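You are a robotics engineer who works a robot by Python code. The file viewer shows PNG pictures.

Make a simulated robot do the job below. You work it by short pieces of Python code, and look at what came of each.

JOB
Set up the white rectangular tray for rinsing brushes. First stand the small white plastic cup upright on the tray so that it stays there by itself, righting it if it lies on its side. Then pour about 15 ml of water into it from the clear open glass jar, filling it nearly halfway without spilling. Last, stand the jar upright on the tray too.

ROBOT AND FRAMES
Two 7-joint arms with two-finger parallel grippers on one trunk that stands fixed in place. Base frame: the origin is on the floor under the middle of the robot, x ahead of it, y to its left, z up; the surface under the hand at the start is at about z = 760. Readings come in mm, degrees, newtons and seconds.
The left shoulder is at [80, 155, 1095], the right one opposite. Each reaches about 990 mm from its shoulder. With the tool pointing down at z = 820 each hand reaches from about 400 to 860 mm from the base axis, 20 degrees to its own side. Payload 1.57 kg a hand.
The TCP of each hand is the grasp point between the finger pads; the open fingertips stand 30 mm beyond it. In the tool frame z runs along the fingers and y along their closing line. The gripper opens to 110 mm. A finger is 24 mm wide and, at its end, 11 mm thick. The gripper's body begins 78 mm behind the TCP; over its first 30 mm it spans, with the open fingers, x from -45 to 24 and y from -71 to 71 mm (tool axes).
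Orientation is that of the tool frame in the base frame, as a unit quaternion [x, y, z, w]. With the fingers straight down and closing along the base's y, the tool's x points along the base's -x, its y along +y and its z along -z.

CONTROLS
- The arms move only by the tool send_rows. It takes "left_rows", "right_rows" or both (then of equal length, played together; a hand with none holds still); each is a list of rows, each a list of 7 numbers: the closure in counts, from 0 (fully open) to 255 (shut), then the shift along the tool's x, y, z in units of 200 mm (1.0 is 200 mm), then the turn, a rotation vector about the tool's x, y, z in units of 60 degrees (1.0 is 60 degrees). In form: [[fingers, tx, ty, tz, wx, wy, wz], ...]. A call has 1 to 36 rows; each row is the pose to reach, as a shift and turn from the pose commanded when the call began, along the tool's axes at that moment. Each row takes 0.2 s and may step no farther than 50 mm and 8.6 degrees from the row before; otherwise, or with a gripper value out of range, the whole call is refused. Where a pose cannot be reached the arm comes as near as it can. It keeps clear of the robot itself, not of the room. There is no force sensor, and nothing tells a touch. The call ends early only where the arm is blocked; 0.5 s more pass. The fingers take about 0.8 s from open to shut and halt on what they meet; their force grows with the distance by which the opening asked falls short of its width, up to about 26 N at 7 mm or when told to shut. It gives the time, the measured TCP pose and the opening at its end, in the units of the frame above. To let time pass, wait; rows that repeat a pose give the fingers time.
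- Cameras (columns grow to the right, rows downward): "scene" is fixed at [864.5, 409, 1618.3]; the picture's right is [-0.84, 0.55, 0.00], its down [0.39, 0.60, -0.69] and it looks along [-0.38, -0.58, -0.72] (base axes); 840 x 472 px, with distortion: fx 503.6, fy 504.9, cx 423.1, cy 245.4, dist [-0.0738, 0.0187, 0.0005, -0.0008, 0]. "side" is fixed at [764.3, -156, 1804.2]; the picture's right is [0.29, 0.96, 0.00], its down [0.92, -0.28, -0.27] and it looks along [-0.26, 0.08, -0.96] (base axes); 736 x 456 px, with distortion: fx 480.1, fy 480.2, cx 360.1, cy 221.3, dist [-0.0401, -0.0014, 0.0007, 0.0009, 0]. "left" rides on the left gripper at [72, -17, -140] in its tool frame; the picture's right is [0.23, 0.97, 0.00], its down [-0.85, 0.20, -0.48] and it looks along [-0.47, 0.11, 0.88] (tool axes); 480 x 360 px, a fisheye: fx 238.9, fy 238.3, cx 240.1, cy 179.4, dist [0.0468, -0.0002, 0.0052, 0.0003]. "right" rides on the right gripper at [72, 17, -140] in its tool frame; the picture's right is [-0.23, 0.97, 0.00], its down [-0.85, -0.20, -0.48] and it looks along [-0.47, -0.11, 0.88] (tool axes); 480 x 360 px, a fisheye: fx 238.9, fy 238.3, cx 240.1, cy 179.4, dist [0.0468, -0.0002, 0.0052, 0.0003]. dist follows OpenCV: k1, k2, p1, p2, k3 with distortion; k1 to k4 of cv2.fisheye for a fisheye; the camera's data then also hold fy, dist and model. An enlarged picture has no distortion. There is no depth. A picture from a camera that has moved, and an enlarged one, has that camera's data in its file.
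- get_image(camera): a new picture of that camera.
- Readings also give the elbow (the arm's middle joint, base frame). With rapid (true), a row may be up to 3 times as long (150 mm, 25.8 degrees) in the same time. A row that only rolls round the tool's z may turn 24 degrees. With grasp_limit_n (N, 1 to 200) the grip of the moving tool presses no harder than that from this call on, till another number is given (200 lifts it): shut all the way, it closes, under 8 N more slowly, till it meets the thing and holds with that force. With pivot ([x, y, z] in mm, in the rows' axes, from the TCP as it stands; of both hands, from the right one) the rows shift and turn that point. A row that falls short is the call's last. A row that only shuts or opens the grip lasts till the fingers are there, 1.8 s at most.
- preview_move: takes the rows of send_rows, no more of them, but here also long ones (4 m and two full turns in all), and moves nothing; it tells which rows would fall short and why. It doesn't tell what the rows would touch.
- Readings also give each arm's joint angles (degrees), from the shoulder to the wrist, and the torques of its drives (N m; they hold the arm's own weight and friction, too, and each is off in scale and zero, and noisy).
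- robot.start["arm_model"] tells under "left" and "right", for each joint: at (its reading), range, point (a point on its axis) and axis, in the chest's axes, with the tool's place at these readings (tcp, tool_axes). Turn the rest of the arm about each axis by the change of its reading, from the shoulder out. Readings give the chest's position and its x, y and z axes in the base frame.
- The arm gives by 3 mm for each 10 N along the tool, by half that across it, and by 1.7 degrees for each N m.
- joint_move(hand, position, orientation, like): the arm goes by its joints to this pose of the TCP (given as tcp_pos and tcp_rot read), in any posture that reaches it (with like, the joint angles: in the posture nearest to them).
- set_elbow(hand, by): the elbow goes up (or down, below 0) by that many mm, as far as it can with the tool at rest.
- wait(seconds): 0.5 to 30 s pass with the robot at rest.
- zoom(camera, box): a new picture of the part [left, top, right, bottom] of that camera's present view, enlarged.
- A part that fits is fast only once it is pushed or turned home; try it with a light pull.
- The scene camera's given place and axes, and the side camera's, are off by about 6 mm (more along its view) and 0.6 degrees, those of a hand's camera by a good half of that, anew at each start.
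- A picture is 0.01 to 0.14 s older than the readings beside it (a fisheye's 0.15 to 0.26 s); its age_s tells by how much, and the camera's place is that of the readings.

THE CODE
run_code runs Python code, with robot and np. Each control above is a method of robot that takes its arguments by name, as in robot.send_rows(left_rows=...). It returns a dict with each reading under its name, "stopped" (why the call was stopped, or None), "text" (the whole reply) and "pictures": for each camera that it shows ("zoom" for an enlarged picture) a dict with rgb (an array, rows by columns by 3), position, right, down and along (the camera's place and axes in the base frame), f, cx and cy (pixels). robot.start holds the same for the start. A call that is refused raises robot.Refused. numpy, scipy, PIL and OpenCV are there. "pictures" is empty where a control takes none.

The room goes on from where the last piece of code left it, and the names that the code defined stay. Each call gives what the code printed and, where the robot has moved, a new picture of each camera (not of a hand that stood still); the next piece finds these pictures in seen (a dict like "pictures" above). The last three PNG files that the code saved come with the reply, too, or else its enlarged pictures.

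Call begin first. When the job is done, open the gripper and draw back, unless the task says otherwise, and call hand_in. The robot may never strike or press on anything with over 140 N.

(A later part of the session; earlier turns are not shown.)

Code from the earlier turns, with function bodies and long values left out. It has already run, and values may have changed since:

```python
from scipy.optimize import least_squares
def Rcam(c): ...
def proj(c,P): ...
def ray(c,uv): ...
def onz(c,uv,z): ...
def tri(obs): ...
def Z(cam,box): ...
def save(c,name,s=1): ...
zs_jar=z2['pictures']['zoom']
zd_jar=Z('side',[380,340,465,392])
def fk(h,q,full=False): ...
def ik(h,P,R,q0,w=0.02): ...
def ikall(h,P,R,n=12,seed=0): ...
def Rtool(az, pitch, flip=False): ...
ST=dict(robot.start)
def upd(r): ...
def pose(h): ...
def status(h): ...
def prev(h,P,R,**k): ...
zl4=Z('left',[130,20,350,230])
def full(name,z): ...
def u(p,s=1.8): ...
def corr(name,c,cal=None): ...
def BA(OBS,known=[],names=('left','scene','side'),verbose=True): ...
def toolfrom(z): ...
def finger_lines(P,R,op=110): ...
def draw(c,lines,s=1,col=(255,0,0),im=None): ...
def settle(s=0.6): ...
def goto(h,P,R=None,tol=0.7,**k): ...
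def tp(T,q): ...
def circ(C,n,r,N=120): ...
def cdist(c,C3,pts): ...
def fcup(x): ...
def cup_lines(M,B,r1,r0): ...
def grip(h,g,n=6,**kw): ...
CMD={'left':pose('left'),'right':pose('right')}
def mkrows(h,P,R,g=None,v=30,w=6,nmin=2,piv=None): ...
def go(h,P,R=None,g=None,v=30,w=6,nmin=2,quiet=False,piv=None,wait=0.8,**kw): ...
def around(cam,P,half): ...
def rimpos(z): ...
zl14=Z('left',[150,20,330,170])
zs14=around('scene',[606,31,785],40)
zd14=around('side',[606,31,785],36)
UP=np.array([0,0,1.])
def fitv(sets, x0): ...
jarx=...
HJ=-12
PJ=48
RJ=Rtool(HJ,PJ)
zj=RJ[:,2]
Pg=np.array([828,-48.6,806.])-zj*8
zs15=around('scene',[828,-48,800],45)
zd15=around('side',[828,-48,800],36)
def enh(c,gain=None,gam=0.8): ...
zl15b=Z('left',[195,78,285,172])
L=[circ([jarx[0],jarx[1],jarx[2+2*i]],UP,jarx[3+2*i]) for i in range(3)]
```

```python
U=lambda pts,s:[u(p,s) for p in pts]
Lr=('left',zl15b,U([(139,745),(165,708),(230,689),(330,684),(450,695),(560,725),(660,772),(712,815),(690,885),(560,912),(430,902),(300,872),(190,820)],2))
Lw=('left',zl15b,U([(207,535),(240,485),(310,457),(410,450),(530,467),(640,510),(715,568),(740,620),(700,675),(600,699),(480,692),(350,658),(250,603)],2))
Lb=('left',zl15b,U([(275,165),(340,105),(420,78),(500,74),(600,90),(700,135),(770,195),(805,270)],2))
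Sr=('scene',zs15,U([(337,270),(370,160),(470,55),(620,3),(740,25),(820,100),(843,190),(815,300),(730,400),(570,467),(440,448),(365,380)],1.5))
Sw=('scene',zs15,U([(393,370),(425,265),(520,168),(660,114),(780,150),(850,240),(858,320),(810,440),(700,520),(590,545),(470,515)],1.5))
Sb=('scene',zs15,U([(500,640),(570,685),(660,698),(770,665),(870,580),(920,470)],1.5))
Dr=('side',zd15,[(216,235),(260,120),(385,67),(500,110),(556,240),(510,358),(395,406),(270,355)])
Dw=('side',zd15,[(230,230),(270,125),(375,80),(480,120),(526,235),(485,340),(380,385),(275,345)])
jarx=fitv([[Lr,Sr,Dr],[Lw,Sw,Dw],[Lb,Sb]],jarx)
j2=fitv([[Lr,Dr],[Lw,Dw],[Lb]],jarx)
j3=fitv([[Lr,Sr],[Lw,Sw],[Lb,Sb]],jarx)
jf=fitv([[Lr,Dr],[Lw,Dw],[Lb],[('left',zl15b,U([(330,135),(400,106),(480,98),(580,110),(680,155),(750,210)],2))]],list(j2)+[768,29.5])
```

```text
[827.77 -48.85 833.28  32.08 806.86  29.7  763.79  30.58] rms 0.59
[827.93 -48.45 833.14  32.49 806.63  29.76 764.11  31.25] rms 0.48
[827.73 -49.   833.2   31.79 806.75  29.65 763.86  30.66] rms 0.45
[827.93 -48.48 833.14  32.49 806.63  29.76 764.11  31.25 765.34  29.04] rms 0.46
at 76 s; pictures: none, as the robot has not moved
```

```python
Pg=np.array([827.9,-48.6,806.])-zj*8
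prev('left',Pg,RJ,v=12)
go('left',Pg,RJ,v=12,wait=2)
T16=pose('left'); zl16=Z('left',[150,80,330,250]); zs16=around('scene',[828,-48,800],70); zd16=around('side',[828,-48,800],60)
```

```text
every row is in reach
left t 81.4 P [821.5 -46.5 811.4] z [ 0.73 -0.15 -0.67] y [0.2  0.98 0.  ] open 110.0 q [-40.  73. -41.  85. -36. -21.  65.] elb [ 391.  -57. 1216.] stopped None
   err [-0.58  0.86  0.05] [0.15 0.06 0.38]
at 81 s; pictures: scene, left, side, 123_zoom.png, 124_zoom.png, 125_zoom.png
```

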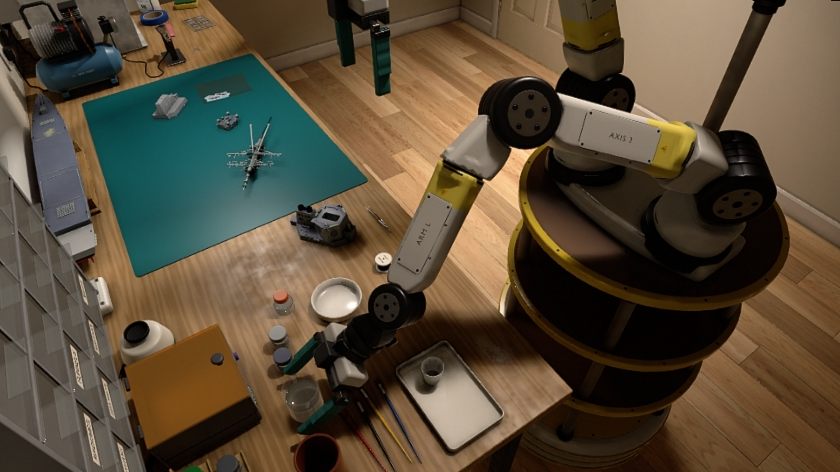

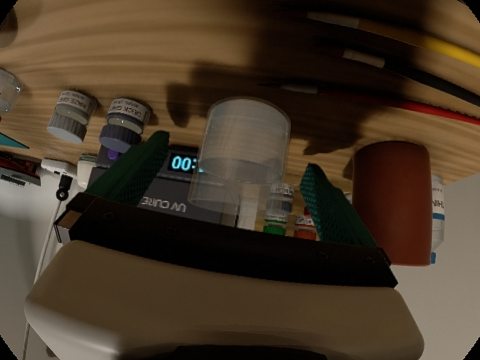

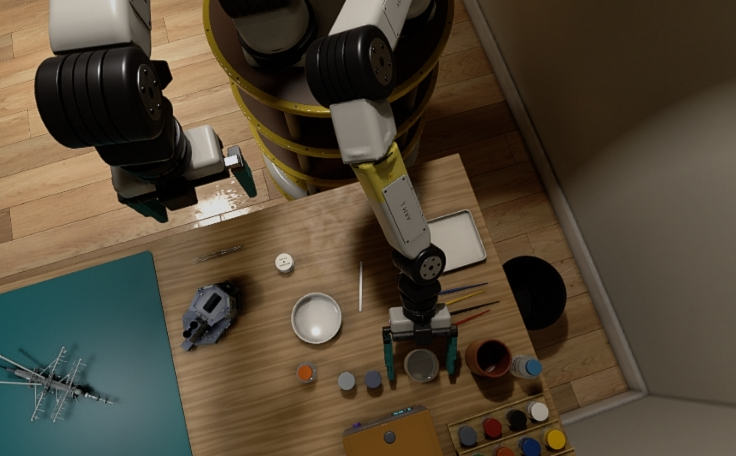

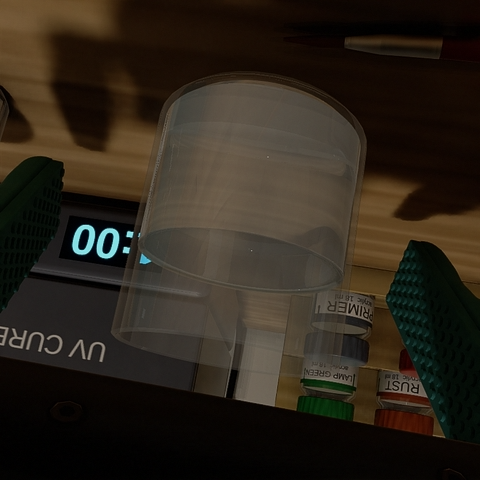

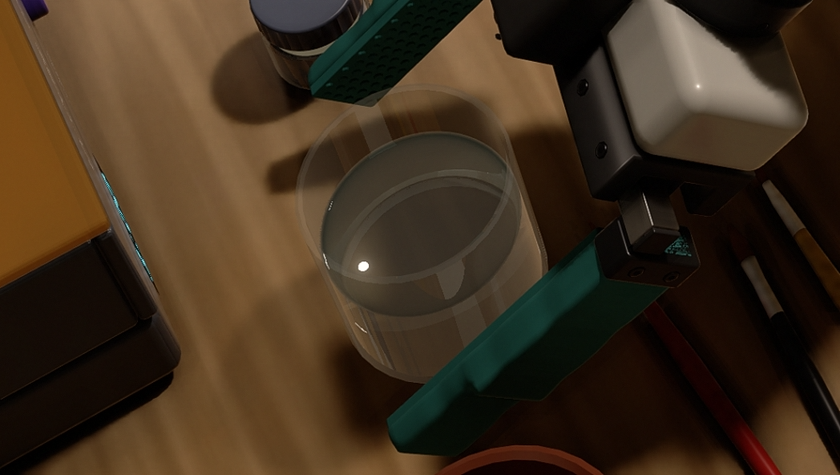

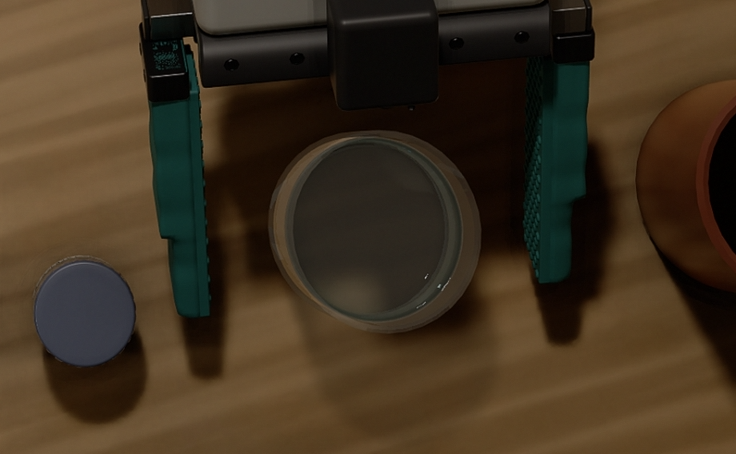

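```python
L=[circ([j2[0],j2[1],z],UP,r) for z,r in[(833,32),(806.7,29.8),(764,31)]]
draw(corr('left',enh(zl16)),L+finger_lines(*T16),2,(255,0,0)).save('a.png')
draw(corr('side',enh(zd16)),L+finger_lines(*T16),1.6,(255,0,0)).save('b.png')
print(T16[1].T@(np.array([j2[0],j2[1],806])-T16[0]))
```

```text
[-0.48 -0.63  8.59]
at 81 s; pictures: a.png, b.png
```

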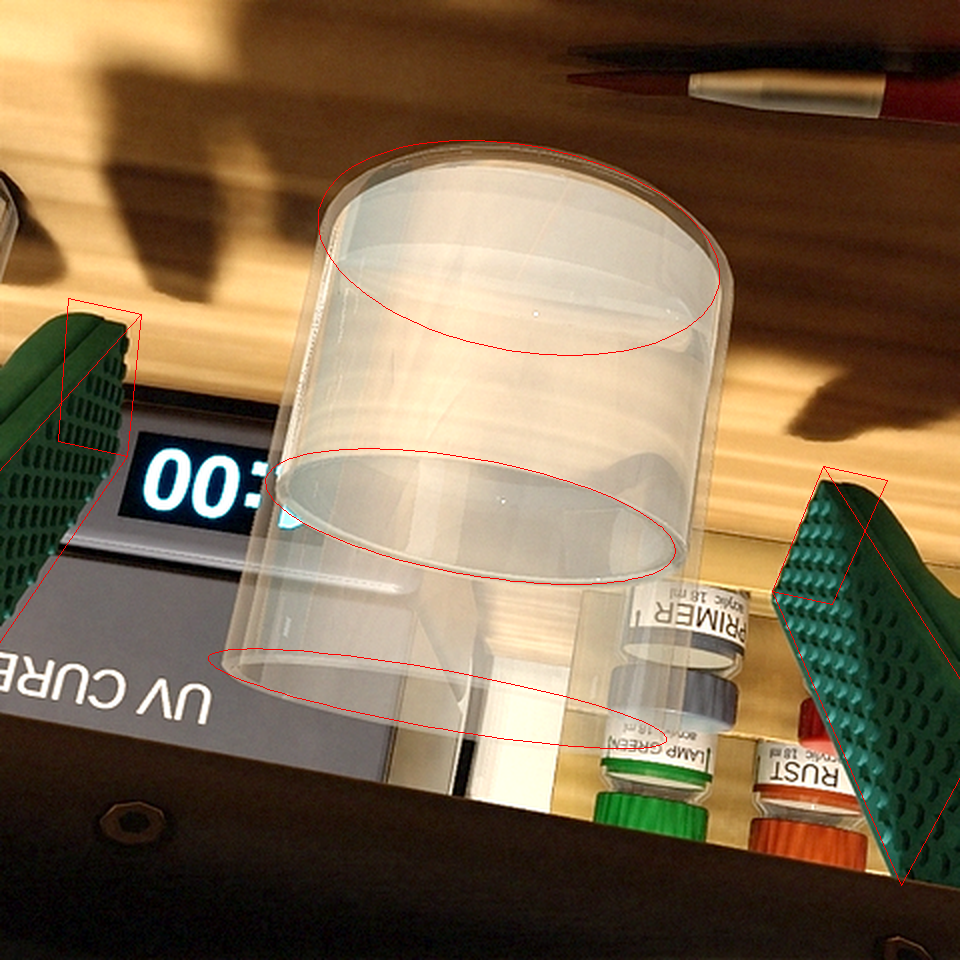

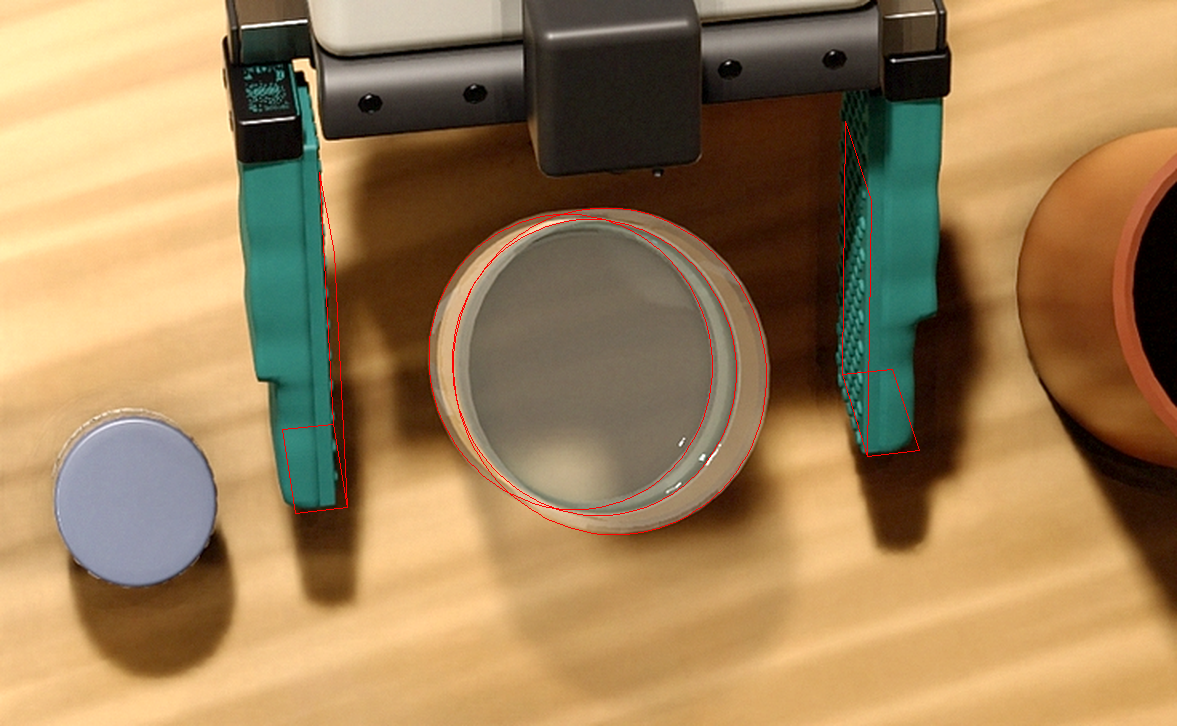

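```python
go('left',CMD['left'][0]+1.8*RJ[:,1],nmin=3,wait=1.5)
r=upd(robot.send_rows(left_rows=[[g,0,0,0,0,0,0] for g in (20,40,60,75,85,85)],grasp_limit_n=5)); status('left')
grip('left',255,8,grasp_limit_n=5)
grip('left',255,5,grasp_limit_n=20); settle(1); status('left')
T17=pose('left'); zl17=Z('left',[170,85,310,230]); zs17=around('scene',[828,-48,800],55); zd17=around('side',[828,-48,800],45)
save(enh(zl17),'a.png',2); save(enh(zs17),'b.png',1);save(enh(zd17),'c.png',1)
```

```text
left t 83.9 P [823.  -45.3 812.8] z [ 0.73 -0.15 -0.67] y [0.2  0.98 0.  ] open 110.0 q [-40.  73. -41.  85. -37. -21.  65.] elb [ 391.  -54. 1217.] stopped None
   err [0.54 0.3  1.45] [0.15 0.06 0.38]
left t 87.4 P [821.6 -44.9 813.3] z [ 0.73 -0.15 -0.67] y [0.21 0.98 0.01] open 74.0 q [-40.  73. -41.  85. -36. -21.  64.] elb [ 388.  -58. 1214.] stopped None
left t 90.4 P [821.2 -45.3 813.3] z [ 0.73 -0.15 -0.67] y [0.2  0.98 0.01] open 62.9 q [-40.  73. -41.  85. -36. -21.  64.] elb [ 388.  -58. 1214.] stopped None
left t 91.5 P [822.2 -45.1 812.1] z [ 0.73 -0.15 -0.67] y [0.2  0.98 0.01] open 62.6 q [-40.  73. -41.  86. -36. -21.  64.] elb [ 390.  -58. 1216.] stopped None
left t 92.5 P [822.1 -45.1 812.1] z [ 0.73 -0.15 -0.67] y [0.2  0.98 0.01] open 62.6 q [-40.  73. -41.  86. -36. -21.  64.] elb [ 390.  -58. 1216.] stopped None
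at 93 s; pictures: scene, left, side, a.png, b.png, c.png
```

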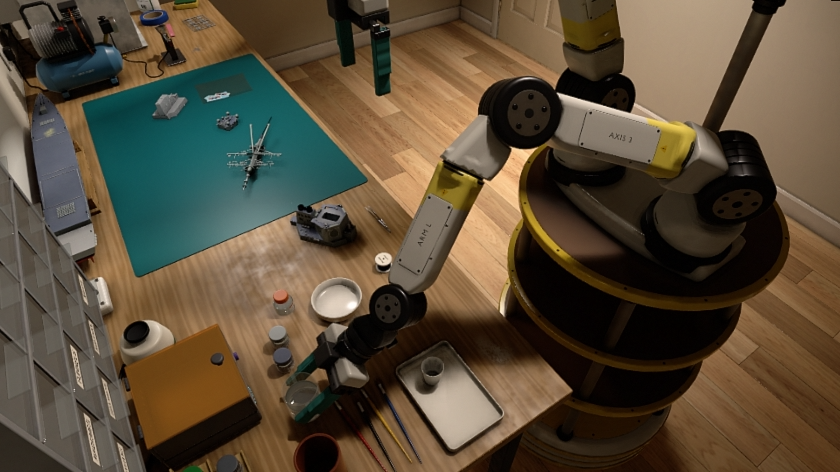

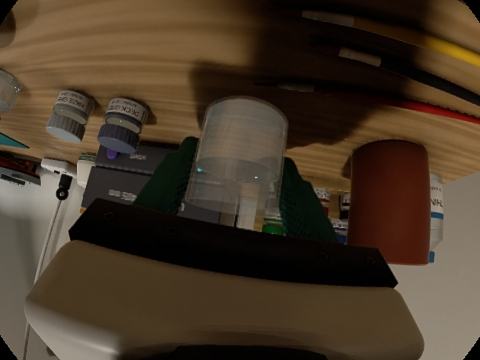

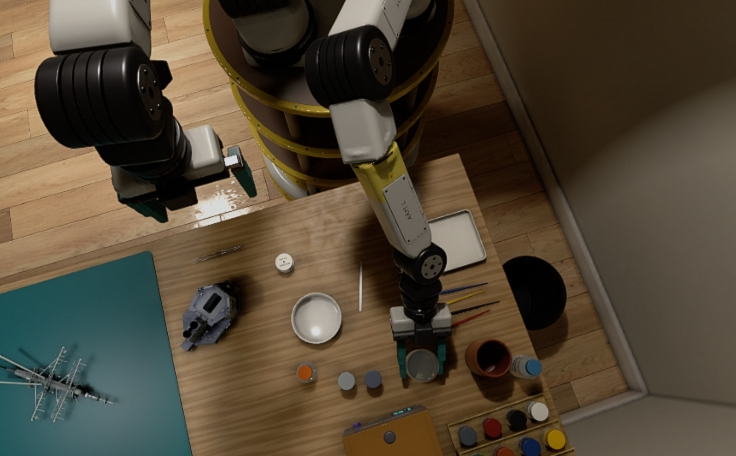

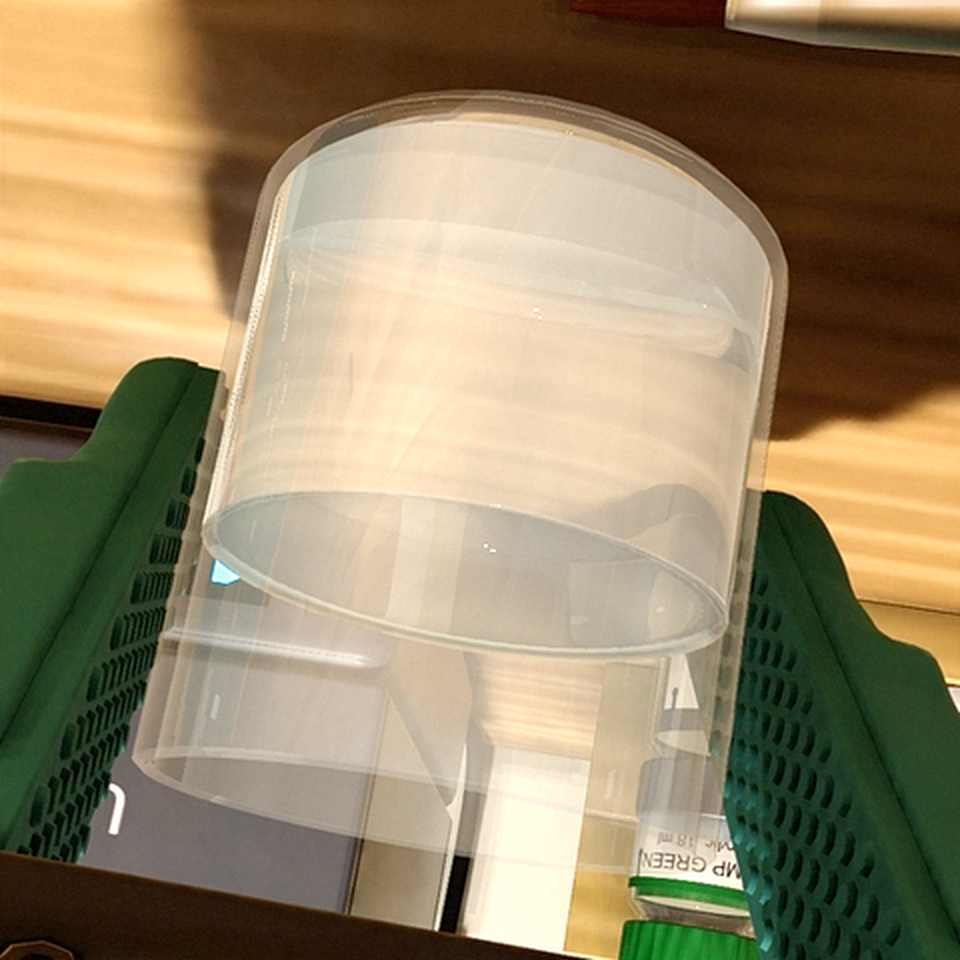

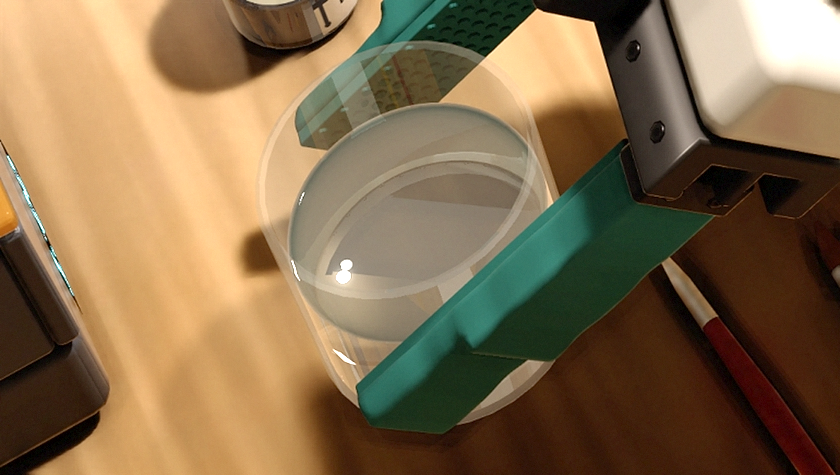

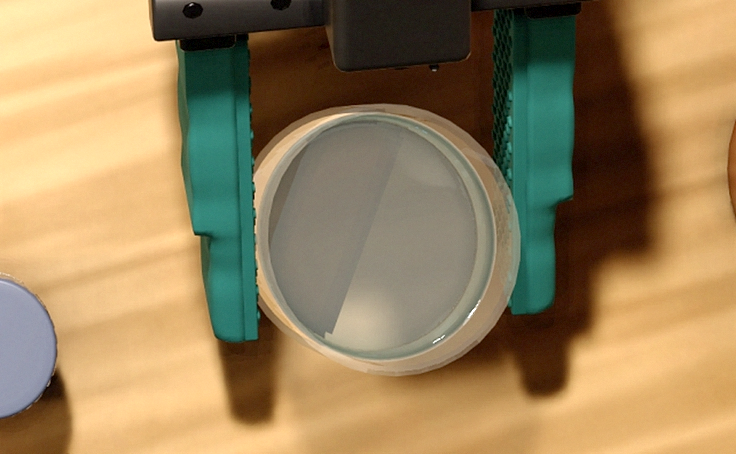

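```python
go('left',CMD['left'][0]+[0,0,12],v=3,wait=0.8)
go('left',CMD['left'][0]+[-20,0,65],v=8,wait=1.5)
T18=pose('left'); zl18=Z('left',[170,85,310,230]); zs18=around('scene',tp(T18,(0,0,8)),55); zd18=around('side',tp(T18,(0,0,8)),48)
save(enh(zl18),'a.png',2); save(enh(zs18),'b.png',1.5);save(enh(zd18),'c.png',1.5)
```

```text
left t 94.9 P [822.5 -46.6 823.9] z [ 0.73 -0.15 -0.67] y [0.2  0.98 0.01] open 62.6 q [-40.  72. -41.  86. -37. -20.  64.] elb [ 393.  -54. 1225.] stopped None
   err [ 0.04 -1.    0.55] [0.46 0.03 0.26]
left t 99.5 P [800.7 -46.1 887.8] z [ 0.73 -0.15 -0.67] y [0.2  0.98 0.01] open 62.6 q [-42.  62. -40.  93. -42. -18.  64.] elb [ 361.  -40. 1286.] stopped None
   err [-1.76 -0.5  -0.55] [0.46 0.03 0.26]
at 99 s; pictures: scene, left, side, a.png, b.png, c.png
```

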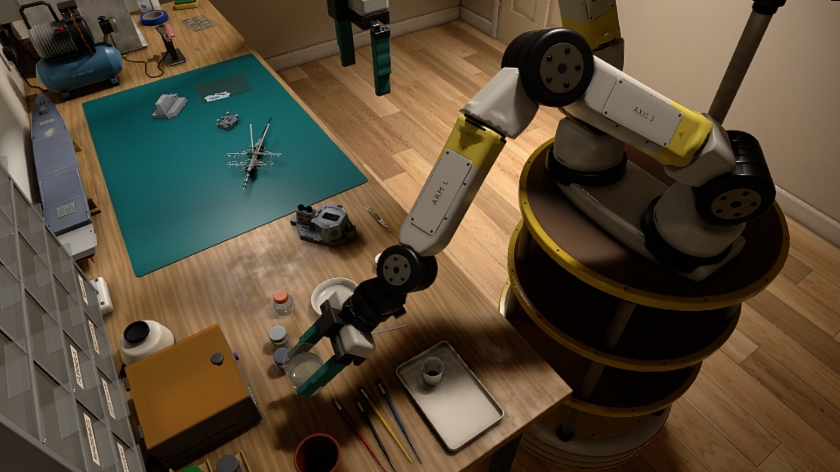

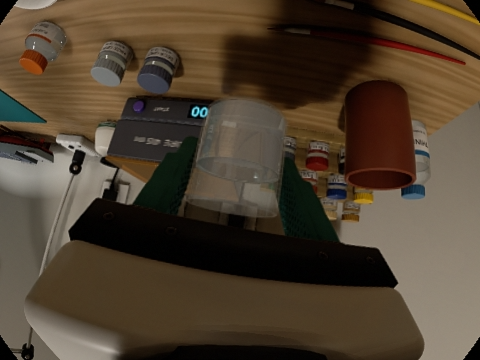

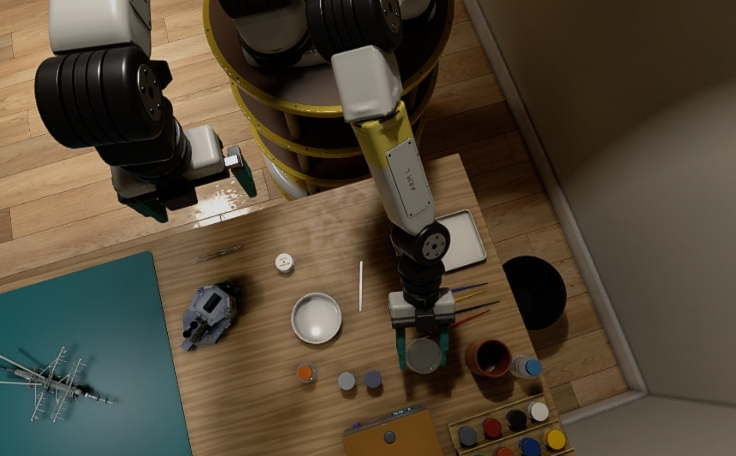

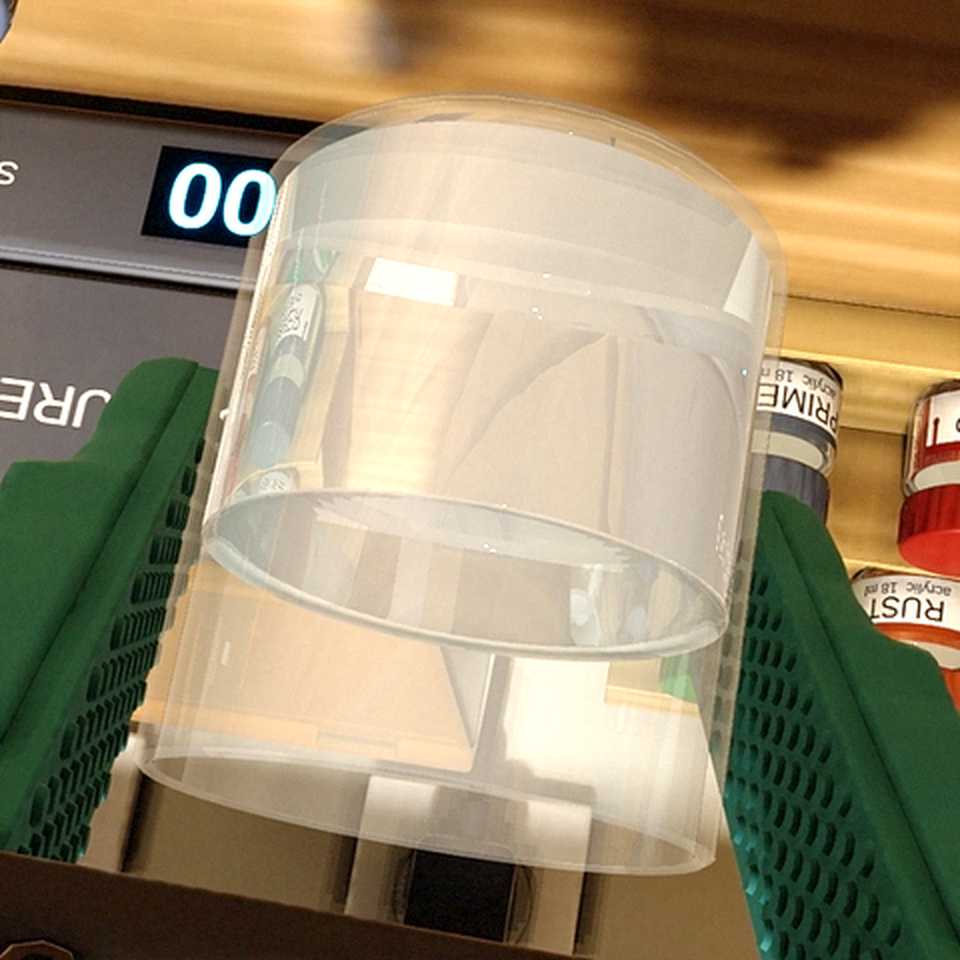

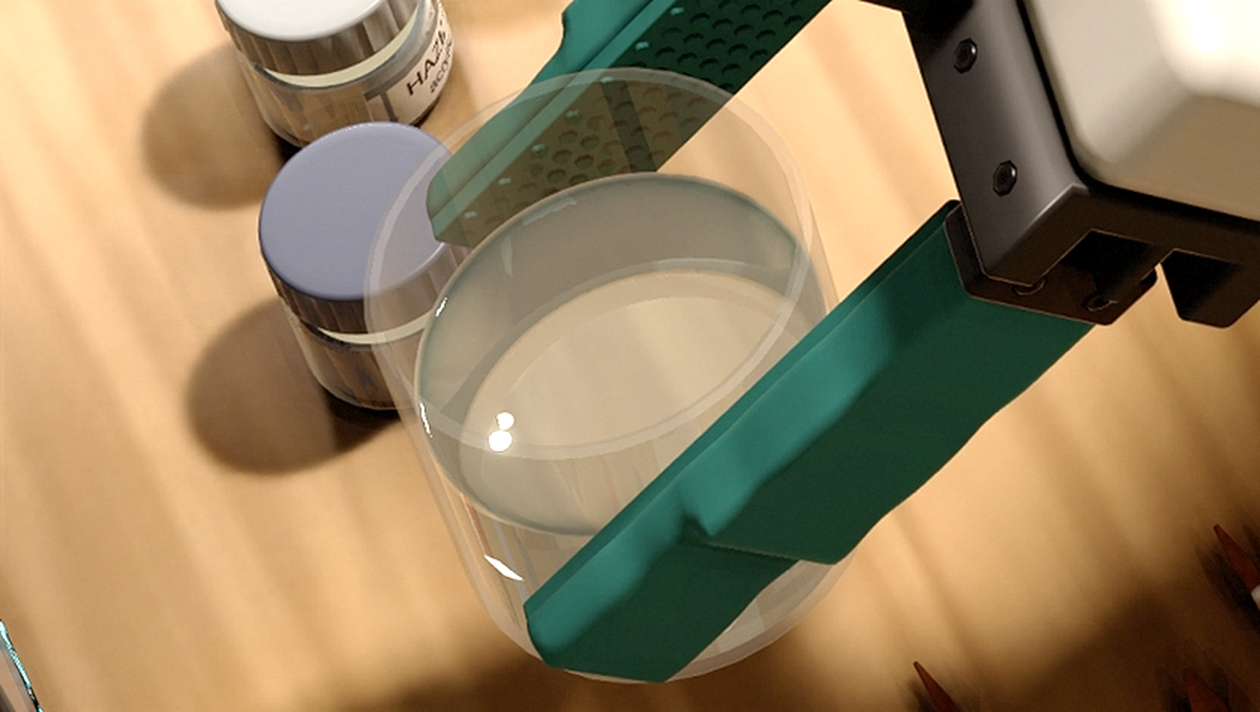

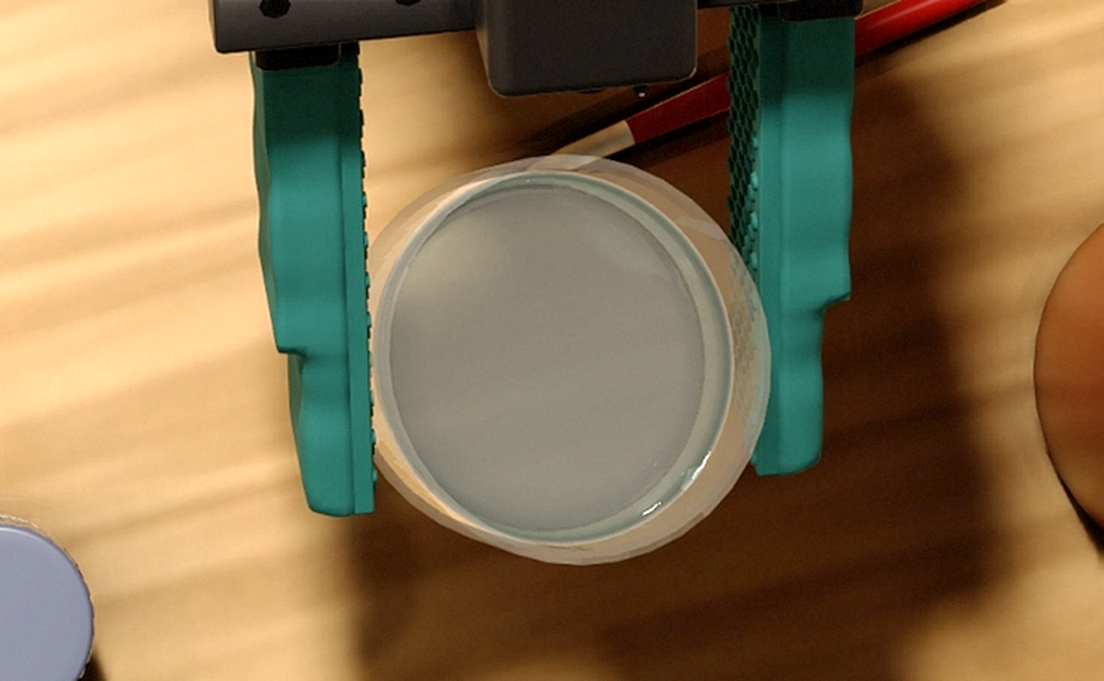

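```python
Lr=('left',zl18,U([(132,757),(170,744),(260,750),(400,769),(520,792),(640,825),(715,856),(690,874),(600,874),(470,858),(330,833),(200,800)],2))
Lw=('left',zl18,U([(203,535),(240,503),(320,490),(420,493),(530,513),(630,546),(700,588),(730,625),(690,655),(600,660),(480,646),(350,617),(250,577)],2))
Lb=('left',zl18,U([(270,172),(330,123),(410,96),(490,92),(590,106),(680,144),(750,197),(788,265)],2))
Sr=('scene',zs18,U([(364,295),(390,205),(480,115),(620,68),(730,92),(795,155),(813,230),(785,325),(700,410),(555,460),(450,443),(385,380)],1.5))
Sw=('scene',zs18,U([(415,385),(440,298),(530,210),(660,172),(770,210),(450,470),(540,527)],1.5))
Dr=('side',zd18,U([(378,360),(430,220),(570,154),(700,200),(770,355),(715,505),(585,566),(440,510)],1.5))
Dw=('side',zd18,U([(378,355),(430,225),(555,170),(680,225),(736,355),(690,480),(560,545),(430,490)],1.5))
j4=fitv([[Lr,Sr,Dr],[Lw,Sw,Dw],[Lb]],[807,-48,909,32,883,29.7,840,31])
j5=fitv([[Lr],[Lw],[Lb]],j4)
jtop_t=T18[1].T@(np.array([j4[0],j4[1],j4[2]])-T18[0]); jax_t=T17[1].T@UP
print(jtop_t, T17[1].T@(np.array([827.9,-48.5,833.1])-T17[0]), jax_t)
jtop_t[1]=0.3
jax_t=np.array([jax_t[0],0,jax_t[2]]);jax_t/=np.linalg.norm(jax_t); PJ=np.degrees(np.arctan2(-jax_t[0],-jax_t[2])); print(PJ)
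jfw_t=np.array([jax_t[2],0,-jax_t[0]]); print(jfw_t, RJ@jfw_t)
lip_t=jtop_t+jfw_t*31; print('lip',lip_t)
CUP=np.array([606.1,30.9,807.3])
def pourpose(head,tilt,back=8,up=20):
    R=Rtool(head,PJ-tilt); hd=np.array([np.cos(np.radians(head)),np.sin(np.radians(head)),0])
    L=CUP-hd*back+UP*up; return L-R@lip_t,R
def jar_sdf(T,X):
    q=(X-T[0])@T[1]-jtop_t; a=q@jax_t; r=np.linalg.norm(q-np.outer(a,jax_t),axis=1)
    d=np.c_[r-32,np.abs(a+35)-35]; return (np.linalg.norm(np.maximum(d,0),axis=1)+np.minimum(d.max(1),0)).min()
trayrim=np.concatenate([np.linspace(a,b,90) for a,b in[((545,-17,778),(545,166,778)),((545,166,778),(657,166,778)),((657,166,778),(657,-17,778)),((657,-17,778),(545,-17,778))]])
for head in(0,-25,-40):
  for tilt in(30,38,42,48):
    T=pourpose(head,tilt); low=circ(tp(T,jtop_t-70*jax_t),T[1]@jax_t,32)[:,2].min()
    print(head,tilt,T[0],'cup',jar_sdf(T,circ(CUP,UP,21)).round(1),'tray',jar_sdf(T,trayrim).round(1),'low',low.round(1),'tip',tp(T,(12,0,30))[2].round(1))
```

```text
[807.71 -48.49 910.56  31.84 884.01  29.76 841.1   31.34] rms 0.48
[645.57 -30.34 929.51  -0.   929.51  -0.   929.52  -0.  ] rms 0.0
[-21.82  -0.74  -9.82] [-19.9   -2.01  -9.27] [-0.74  0.01 -0.67]
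48.14497702789822
[-0.67  0.    0.74] [ 0.98 -0.21 -0.  ]
lip [-42.5    0.3   13.27]
0 30 [553.58  30.6  826.68] cup -2.3 tray -0.8 low 766.2 tip 794.4
0 38 [553.92  30.6  832.88] cup 1.1 tray 1.5 low 771.5 tip 801.2
0 42 [554.42  30.6  835.95] cup 2.7 tray 2.2 low 774.6 tip 804.8
0 48 [555.56  30.6  840.47] cup 5.2 tray 2.5 low 779.7 tip 810.4
-25 30 [558.37  52.82 826.68] cup -2.3 tray -3.3 low 766.2 tip 794.4
-25 38 [558.69  52.68 832.88] cup 1.1 tray -0.5 low 771.5 tip 801.2
-25 42 [559.14  52.47 835.95] cup 2.7 tray 0.7 low 774.6 tip 804.8
-25 48 [560.17  51.99 840.47] cup 5.2 tray 3.5 low 779.7 tip 810.4
-40 30 [565.67  64.43 826.68] cup -2.3 tray -2.2 low 766.2 tip 794.4
-40 38 [565.94  64.21 832.88] cup 1.1 tray 0.6 low 771.5 tip 801.2
-40 42 [566.32  63.89 835.95] cup 2.7 tray 2.4 low 774.6 tip 804.8
-40 48 [567.19  63.15 840.47] cup 5.2 tray 5.8 low 779.7 tip 810.4
at 99 s; pictures: none, as the robot has not moved
```

```python
for tilt,up in((0,105),(25,70),(33,40),(38,27),(42,24),(48,22)):
    T=pourpose(0,tilt,9,up); print(tilt,up,T[0],'cup',jar_sdf(T,circ(CUP,UP,21)).round(1),'tray',jar_sdf(T,trayrim).round(1))
T=pourpose(0,0,9,105); prev('left',*T,v=12,w=2)
go('left',*T,v=12,w=2,wait=0.6)
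T=pourpose(0,25,9,70); prev('left',*T,v=6,w=1.5,piv=lip_t)
go('left',*T,v=6,w=1.5,piv=lip_t,wait=1.5)
```

```text
0 105 [558.85  30.6  889.5 ] cup 35.0 tray 64.3
25 70 [552.8  30.6 872.8] cup 17.7 tray 42.0
33 40 [552.61  30.6  849.01] cup 10.7 tray 16.5
38 27 [552.92  30.6  839.88] cup 6.2 tray 6.4
42 24 [553.42  30.6  839.95] cup 6.1 tray 4.5
48 22 [554.56  30.6  842.47] cup 7.3 tray 3.8
every row is in reach
left t 107.1 P [558.5  28.6 888.3] z [ 0.75  0.   -0.66] y [0. 1. 0.] open 62.6 q [-69.  57. -54. 141.  -8. -39.  50.] elb [ 231. -118. 1333.] stopped None
   err [-0.35 -2.   -1.2 ] [ 0.15 -0.27 -0.06]
every row is in reach
left t 114.2 P [551.   30.6 872. ] z [ 0.4   0.   -0.92] y [-0.  1.  0.] open 62.6 q [-44.  38. -31. 129. -32.  -3.  53.] elb [ 285.   28. 1406.] stopped None
   err [-1.8  0.  -0.8] [ 0.22 -0.51  0.05]
at 114 s; pictures: scene, left, side
```

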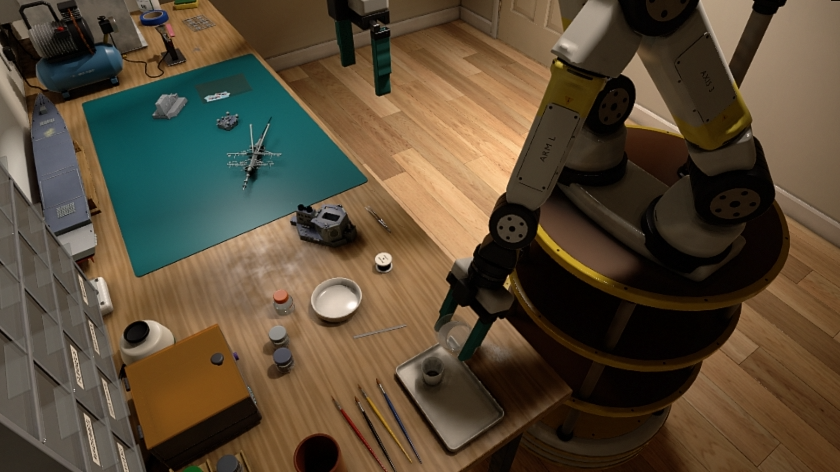

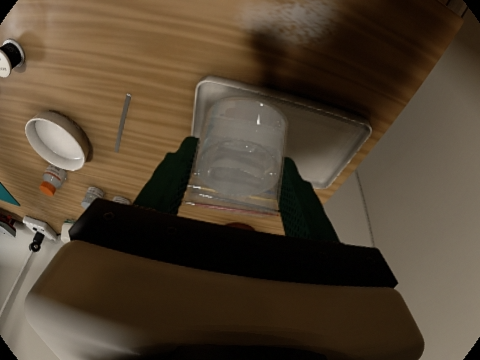

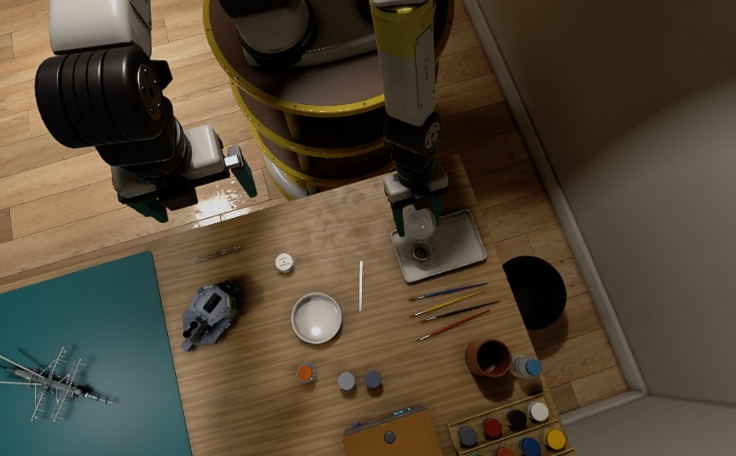

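```python
CMD['right']=pose('right')
prev('right',(590,-260,1000),Rtool(90,25))
go('right',(590,-260,1000),Rtool(90,25),wait=0.3)
prev('right',(605,-130,855),Rtool(90,46),v=20)
go('right',(605,-130,855),Rtool(90,46),v=20,wait=1.5)
status('left')
zr19=Z('right',[160,60,320,230])
```

```text
every row is in reach
Traceback (most recent call last):
  File "code34", line 4, in <module>
    go('right',(590,-260,1000),Rtool(90,25),wait=0.3)
    ~~^^^^^^^^^^^^^^^^^^^^^^^^^^^^^^^^^^^^^^^^^^^^^^^
  File "code18", line 25, in go
    if wait: settle(wait)
             ~~~~~~^^^^^^
  File "code12", line 2, in settle
    def settle(s=0.6): return upd(robot.wait(seconds=s))
                                  ~~~~~~~~~~^^^^^^^^^^^
Refused: 0.3 is not a number from 0.5 to 30
at 120 s; pictures: scene, right, side
```

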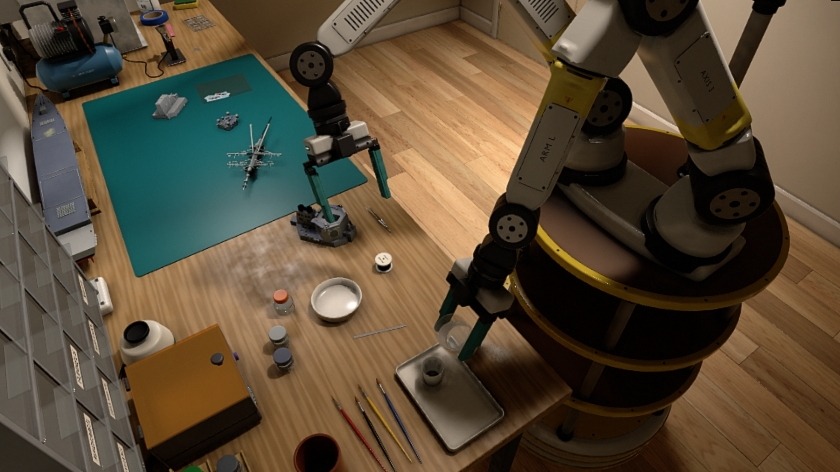

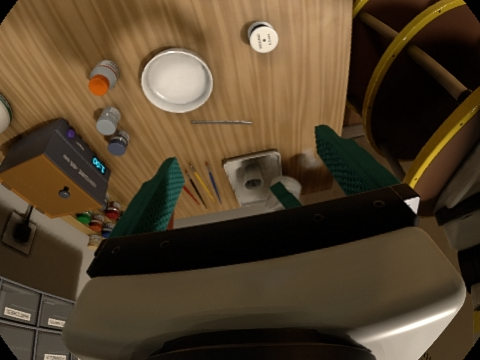

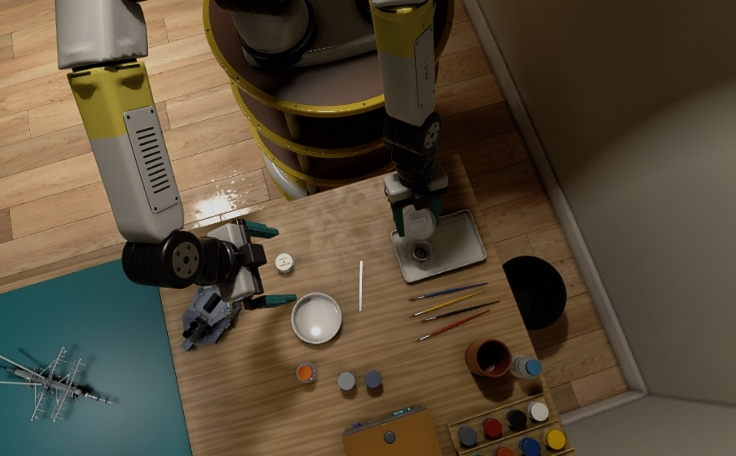

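```python
status('right'); print(CMD['right'][0])
prev('right',(605,-130,855),Rtool(90,46),v=20)
go('right',(605,-130,855),Rtool(90,46),v=20,wait=1.5)
status('left')
zr19=Z('right',[170,100,310,230]); save(enh(zr19),'a.png',2)
```

```text
right t 120.2 P [ 588.2 -259.7 1000.2] z [-0.01  0.42 -0.91] y [-1.   -0.01  0.  ] open 110.1 q [  30.   30.   14.   94.    9.   61. -113.] elb [ 286. -311. 1393.] stopped None
[ 590. -260. 1000.]
every row is in reach
right t 125.3 P [ 601.7 -130.4  853.9] z [ 0.    0.71 -0.7 ] y [-1.  0.  0.] open 110.1 q [  34.   52.   24.   98.   22.   46. -124.] elb [ 361. -358. 1281.] stopped None
   err [-3.3 -0.4 -1.1] [-0.41  0.    0.  ]
left t 125.3 P [551.1  30.4 872. ] z [ 0.4   0.01 -0.92] y [-0.    1.    0.01] open 62.6 q [-45.  38. -31. 129. -32.  -3.  53.] elb [ 284.   27. 1406.] stopped None
at 125 s; pictures: scene, right, side, a.png
```

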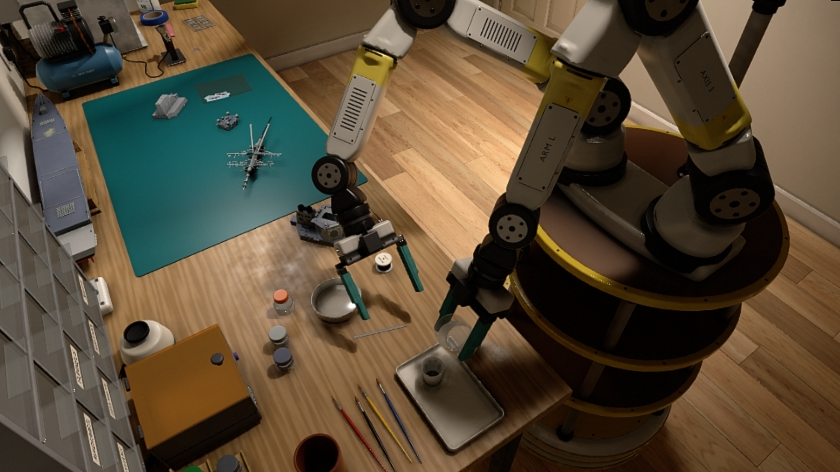

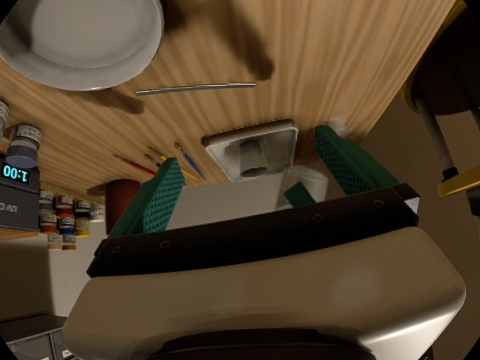

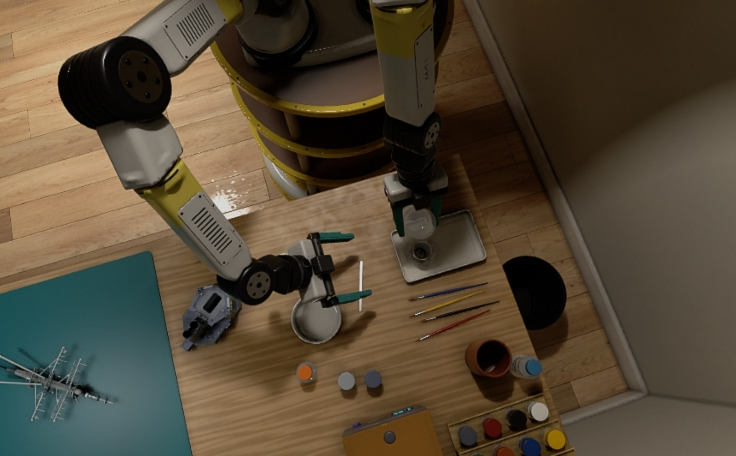

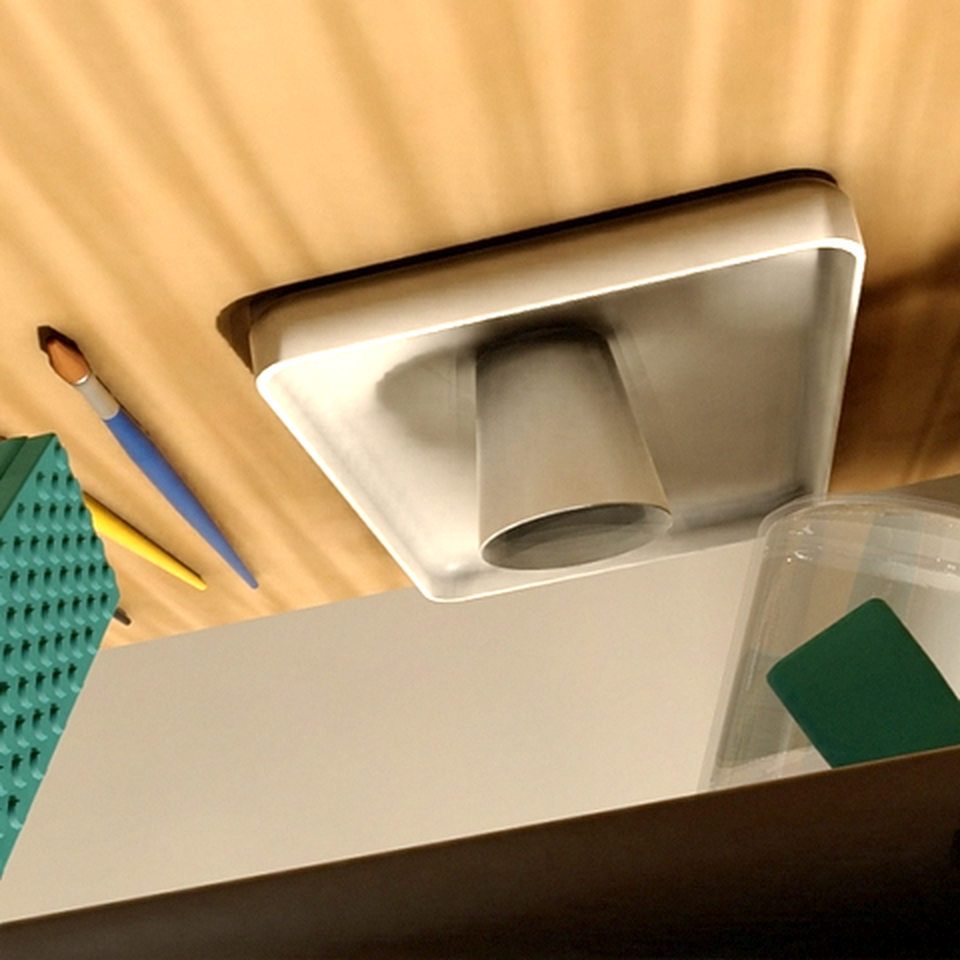

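```python
def jar_lines(T):
    ax=T[1]@jax_t; return [circ(tp(T,jtop_t),ax,32,60),circ(tp(T,jtop_t-70*jax_t),ax,31.5,60)]
def tiltnow():
    T=pose('left'); ax=T[1]@jax_t; return np.degrees(np.arccos(ax[2])),tp(T,lip_t)
def snap(ov=False):
    T=pose('left')
    a=Z('right',[205,120,325,240]); b=around('scene',[590,31,805],48); c=around('side',[592,31,805],42)
    ims=[]
    for nm,z,s in(('right',a,1.8),('scene',b,1.4),('side',c,1.4)):
        im=draw(corr(nm,enh(z)),(jar_lines(T)+[circ(CUP,UP,20.8,60)]) if ov else [],s); ims.append(im)
    ims[0].rotate(180).save('a.png'); ims[1].save('b.png'); ims[2].save('c.png')
    print('tilt, lip',tiltnow(),'t',ST['t']); return a,b,c
go('left',*pourpose(0,33,9,42),v=4,w=1,piv=lip_t,wait=0.5)
go('left',*pourpose(0,37,9,29),v=2,w=0.5,piv=lip_t,wait=2)
s20=snap(True)
```

```text
left t 128.5 P [550.8  30.5 851.4] z [ 0.27  0.   -0.96] y [-0.  1.  0.] open 62.6 q [-29.  38. -14. 123. -32.   8.  49.] elb [ 323.   78. 1397.] stopped None
   err [-1.81 -0.1   0.39] [ 0.08 -0.26  0.24]
left t 133.3 P [551.1  30.7 840.6] z [ 0.19  0.   -0.98] y [-0.  1.  0.] open 62.6 q [-22.  40.  -8. 120. -30.  14.  45.] elb [ 340.   99. 1384.] stopped None
   err [-1.73  0.1  -0.51] [0.09 0.01 0.24]
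tilt, lip (np.float64(37.00883477792891), array([595.36,  31.19, 835.79])) t 133.3
at 133 s; pictures: scene, left, side, a.png, b.png, c.png
```

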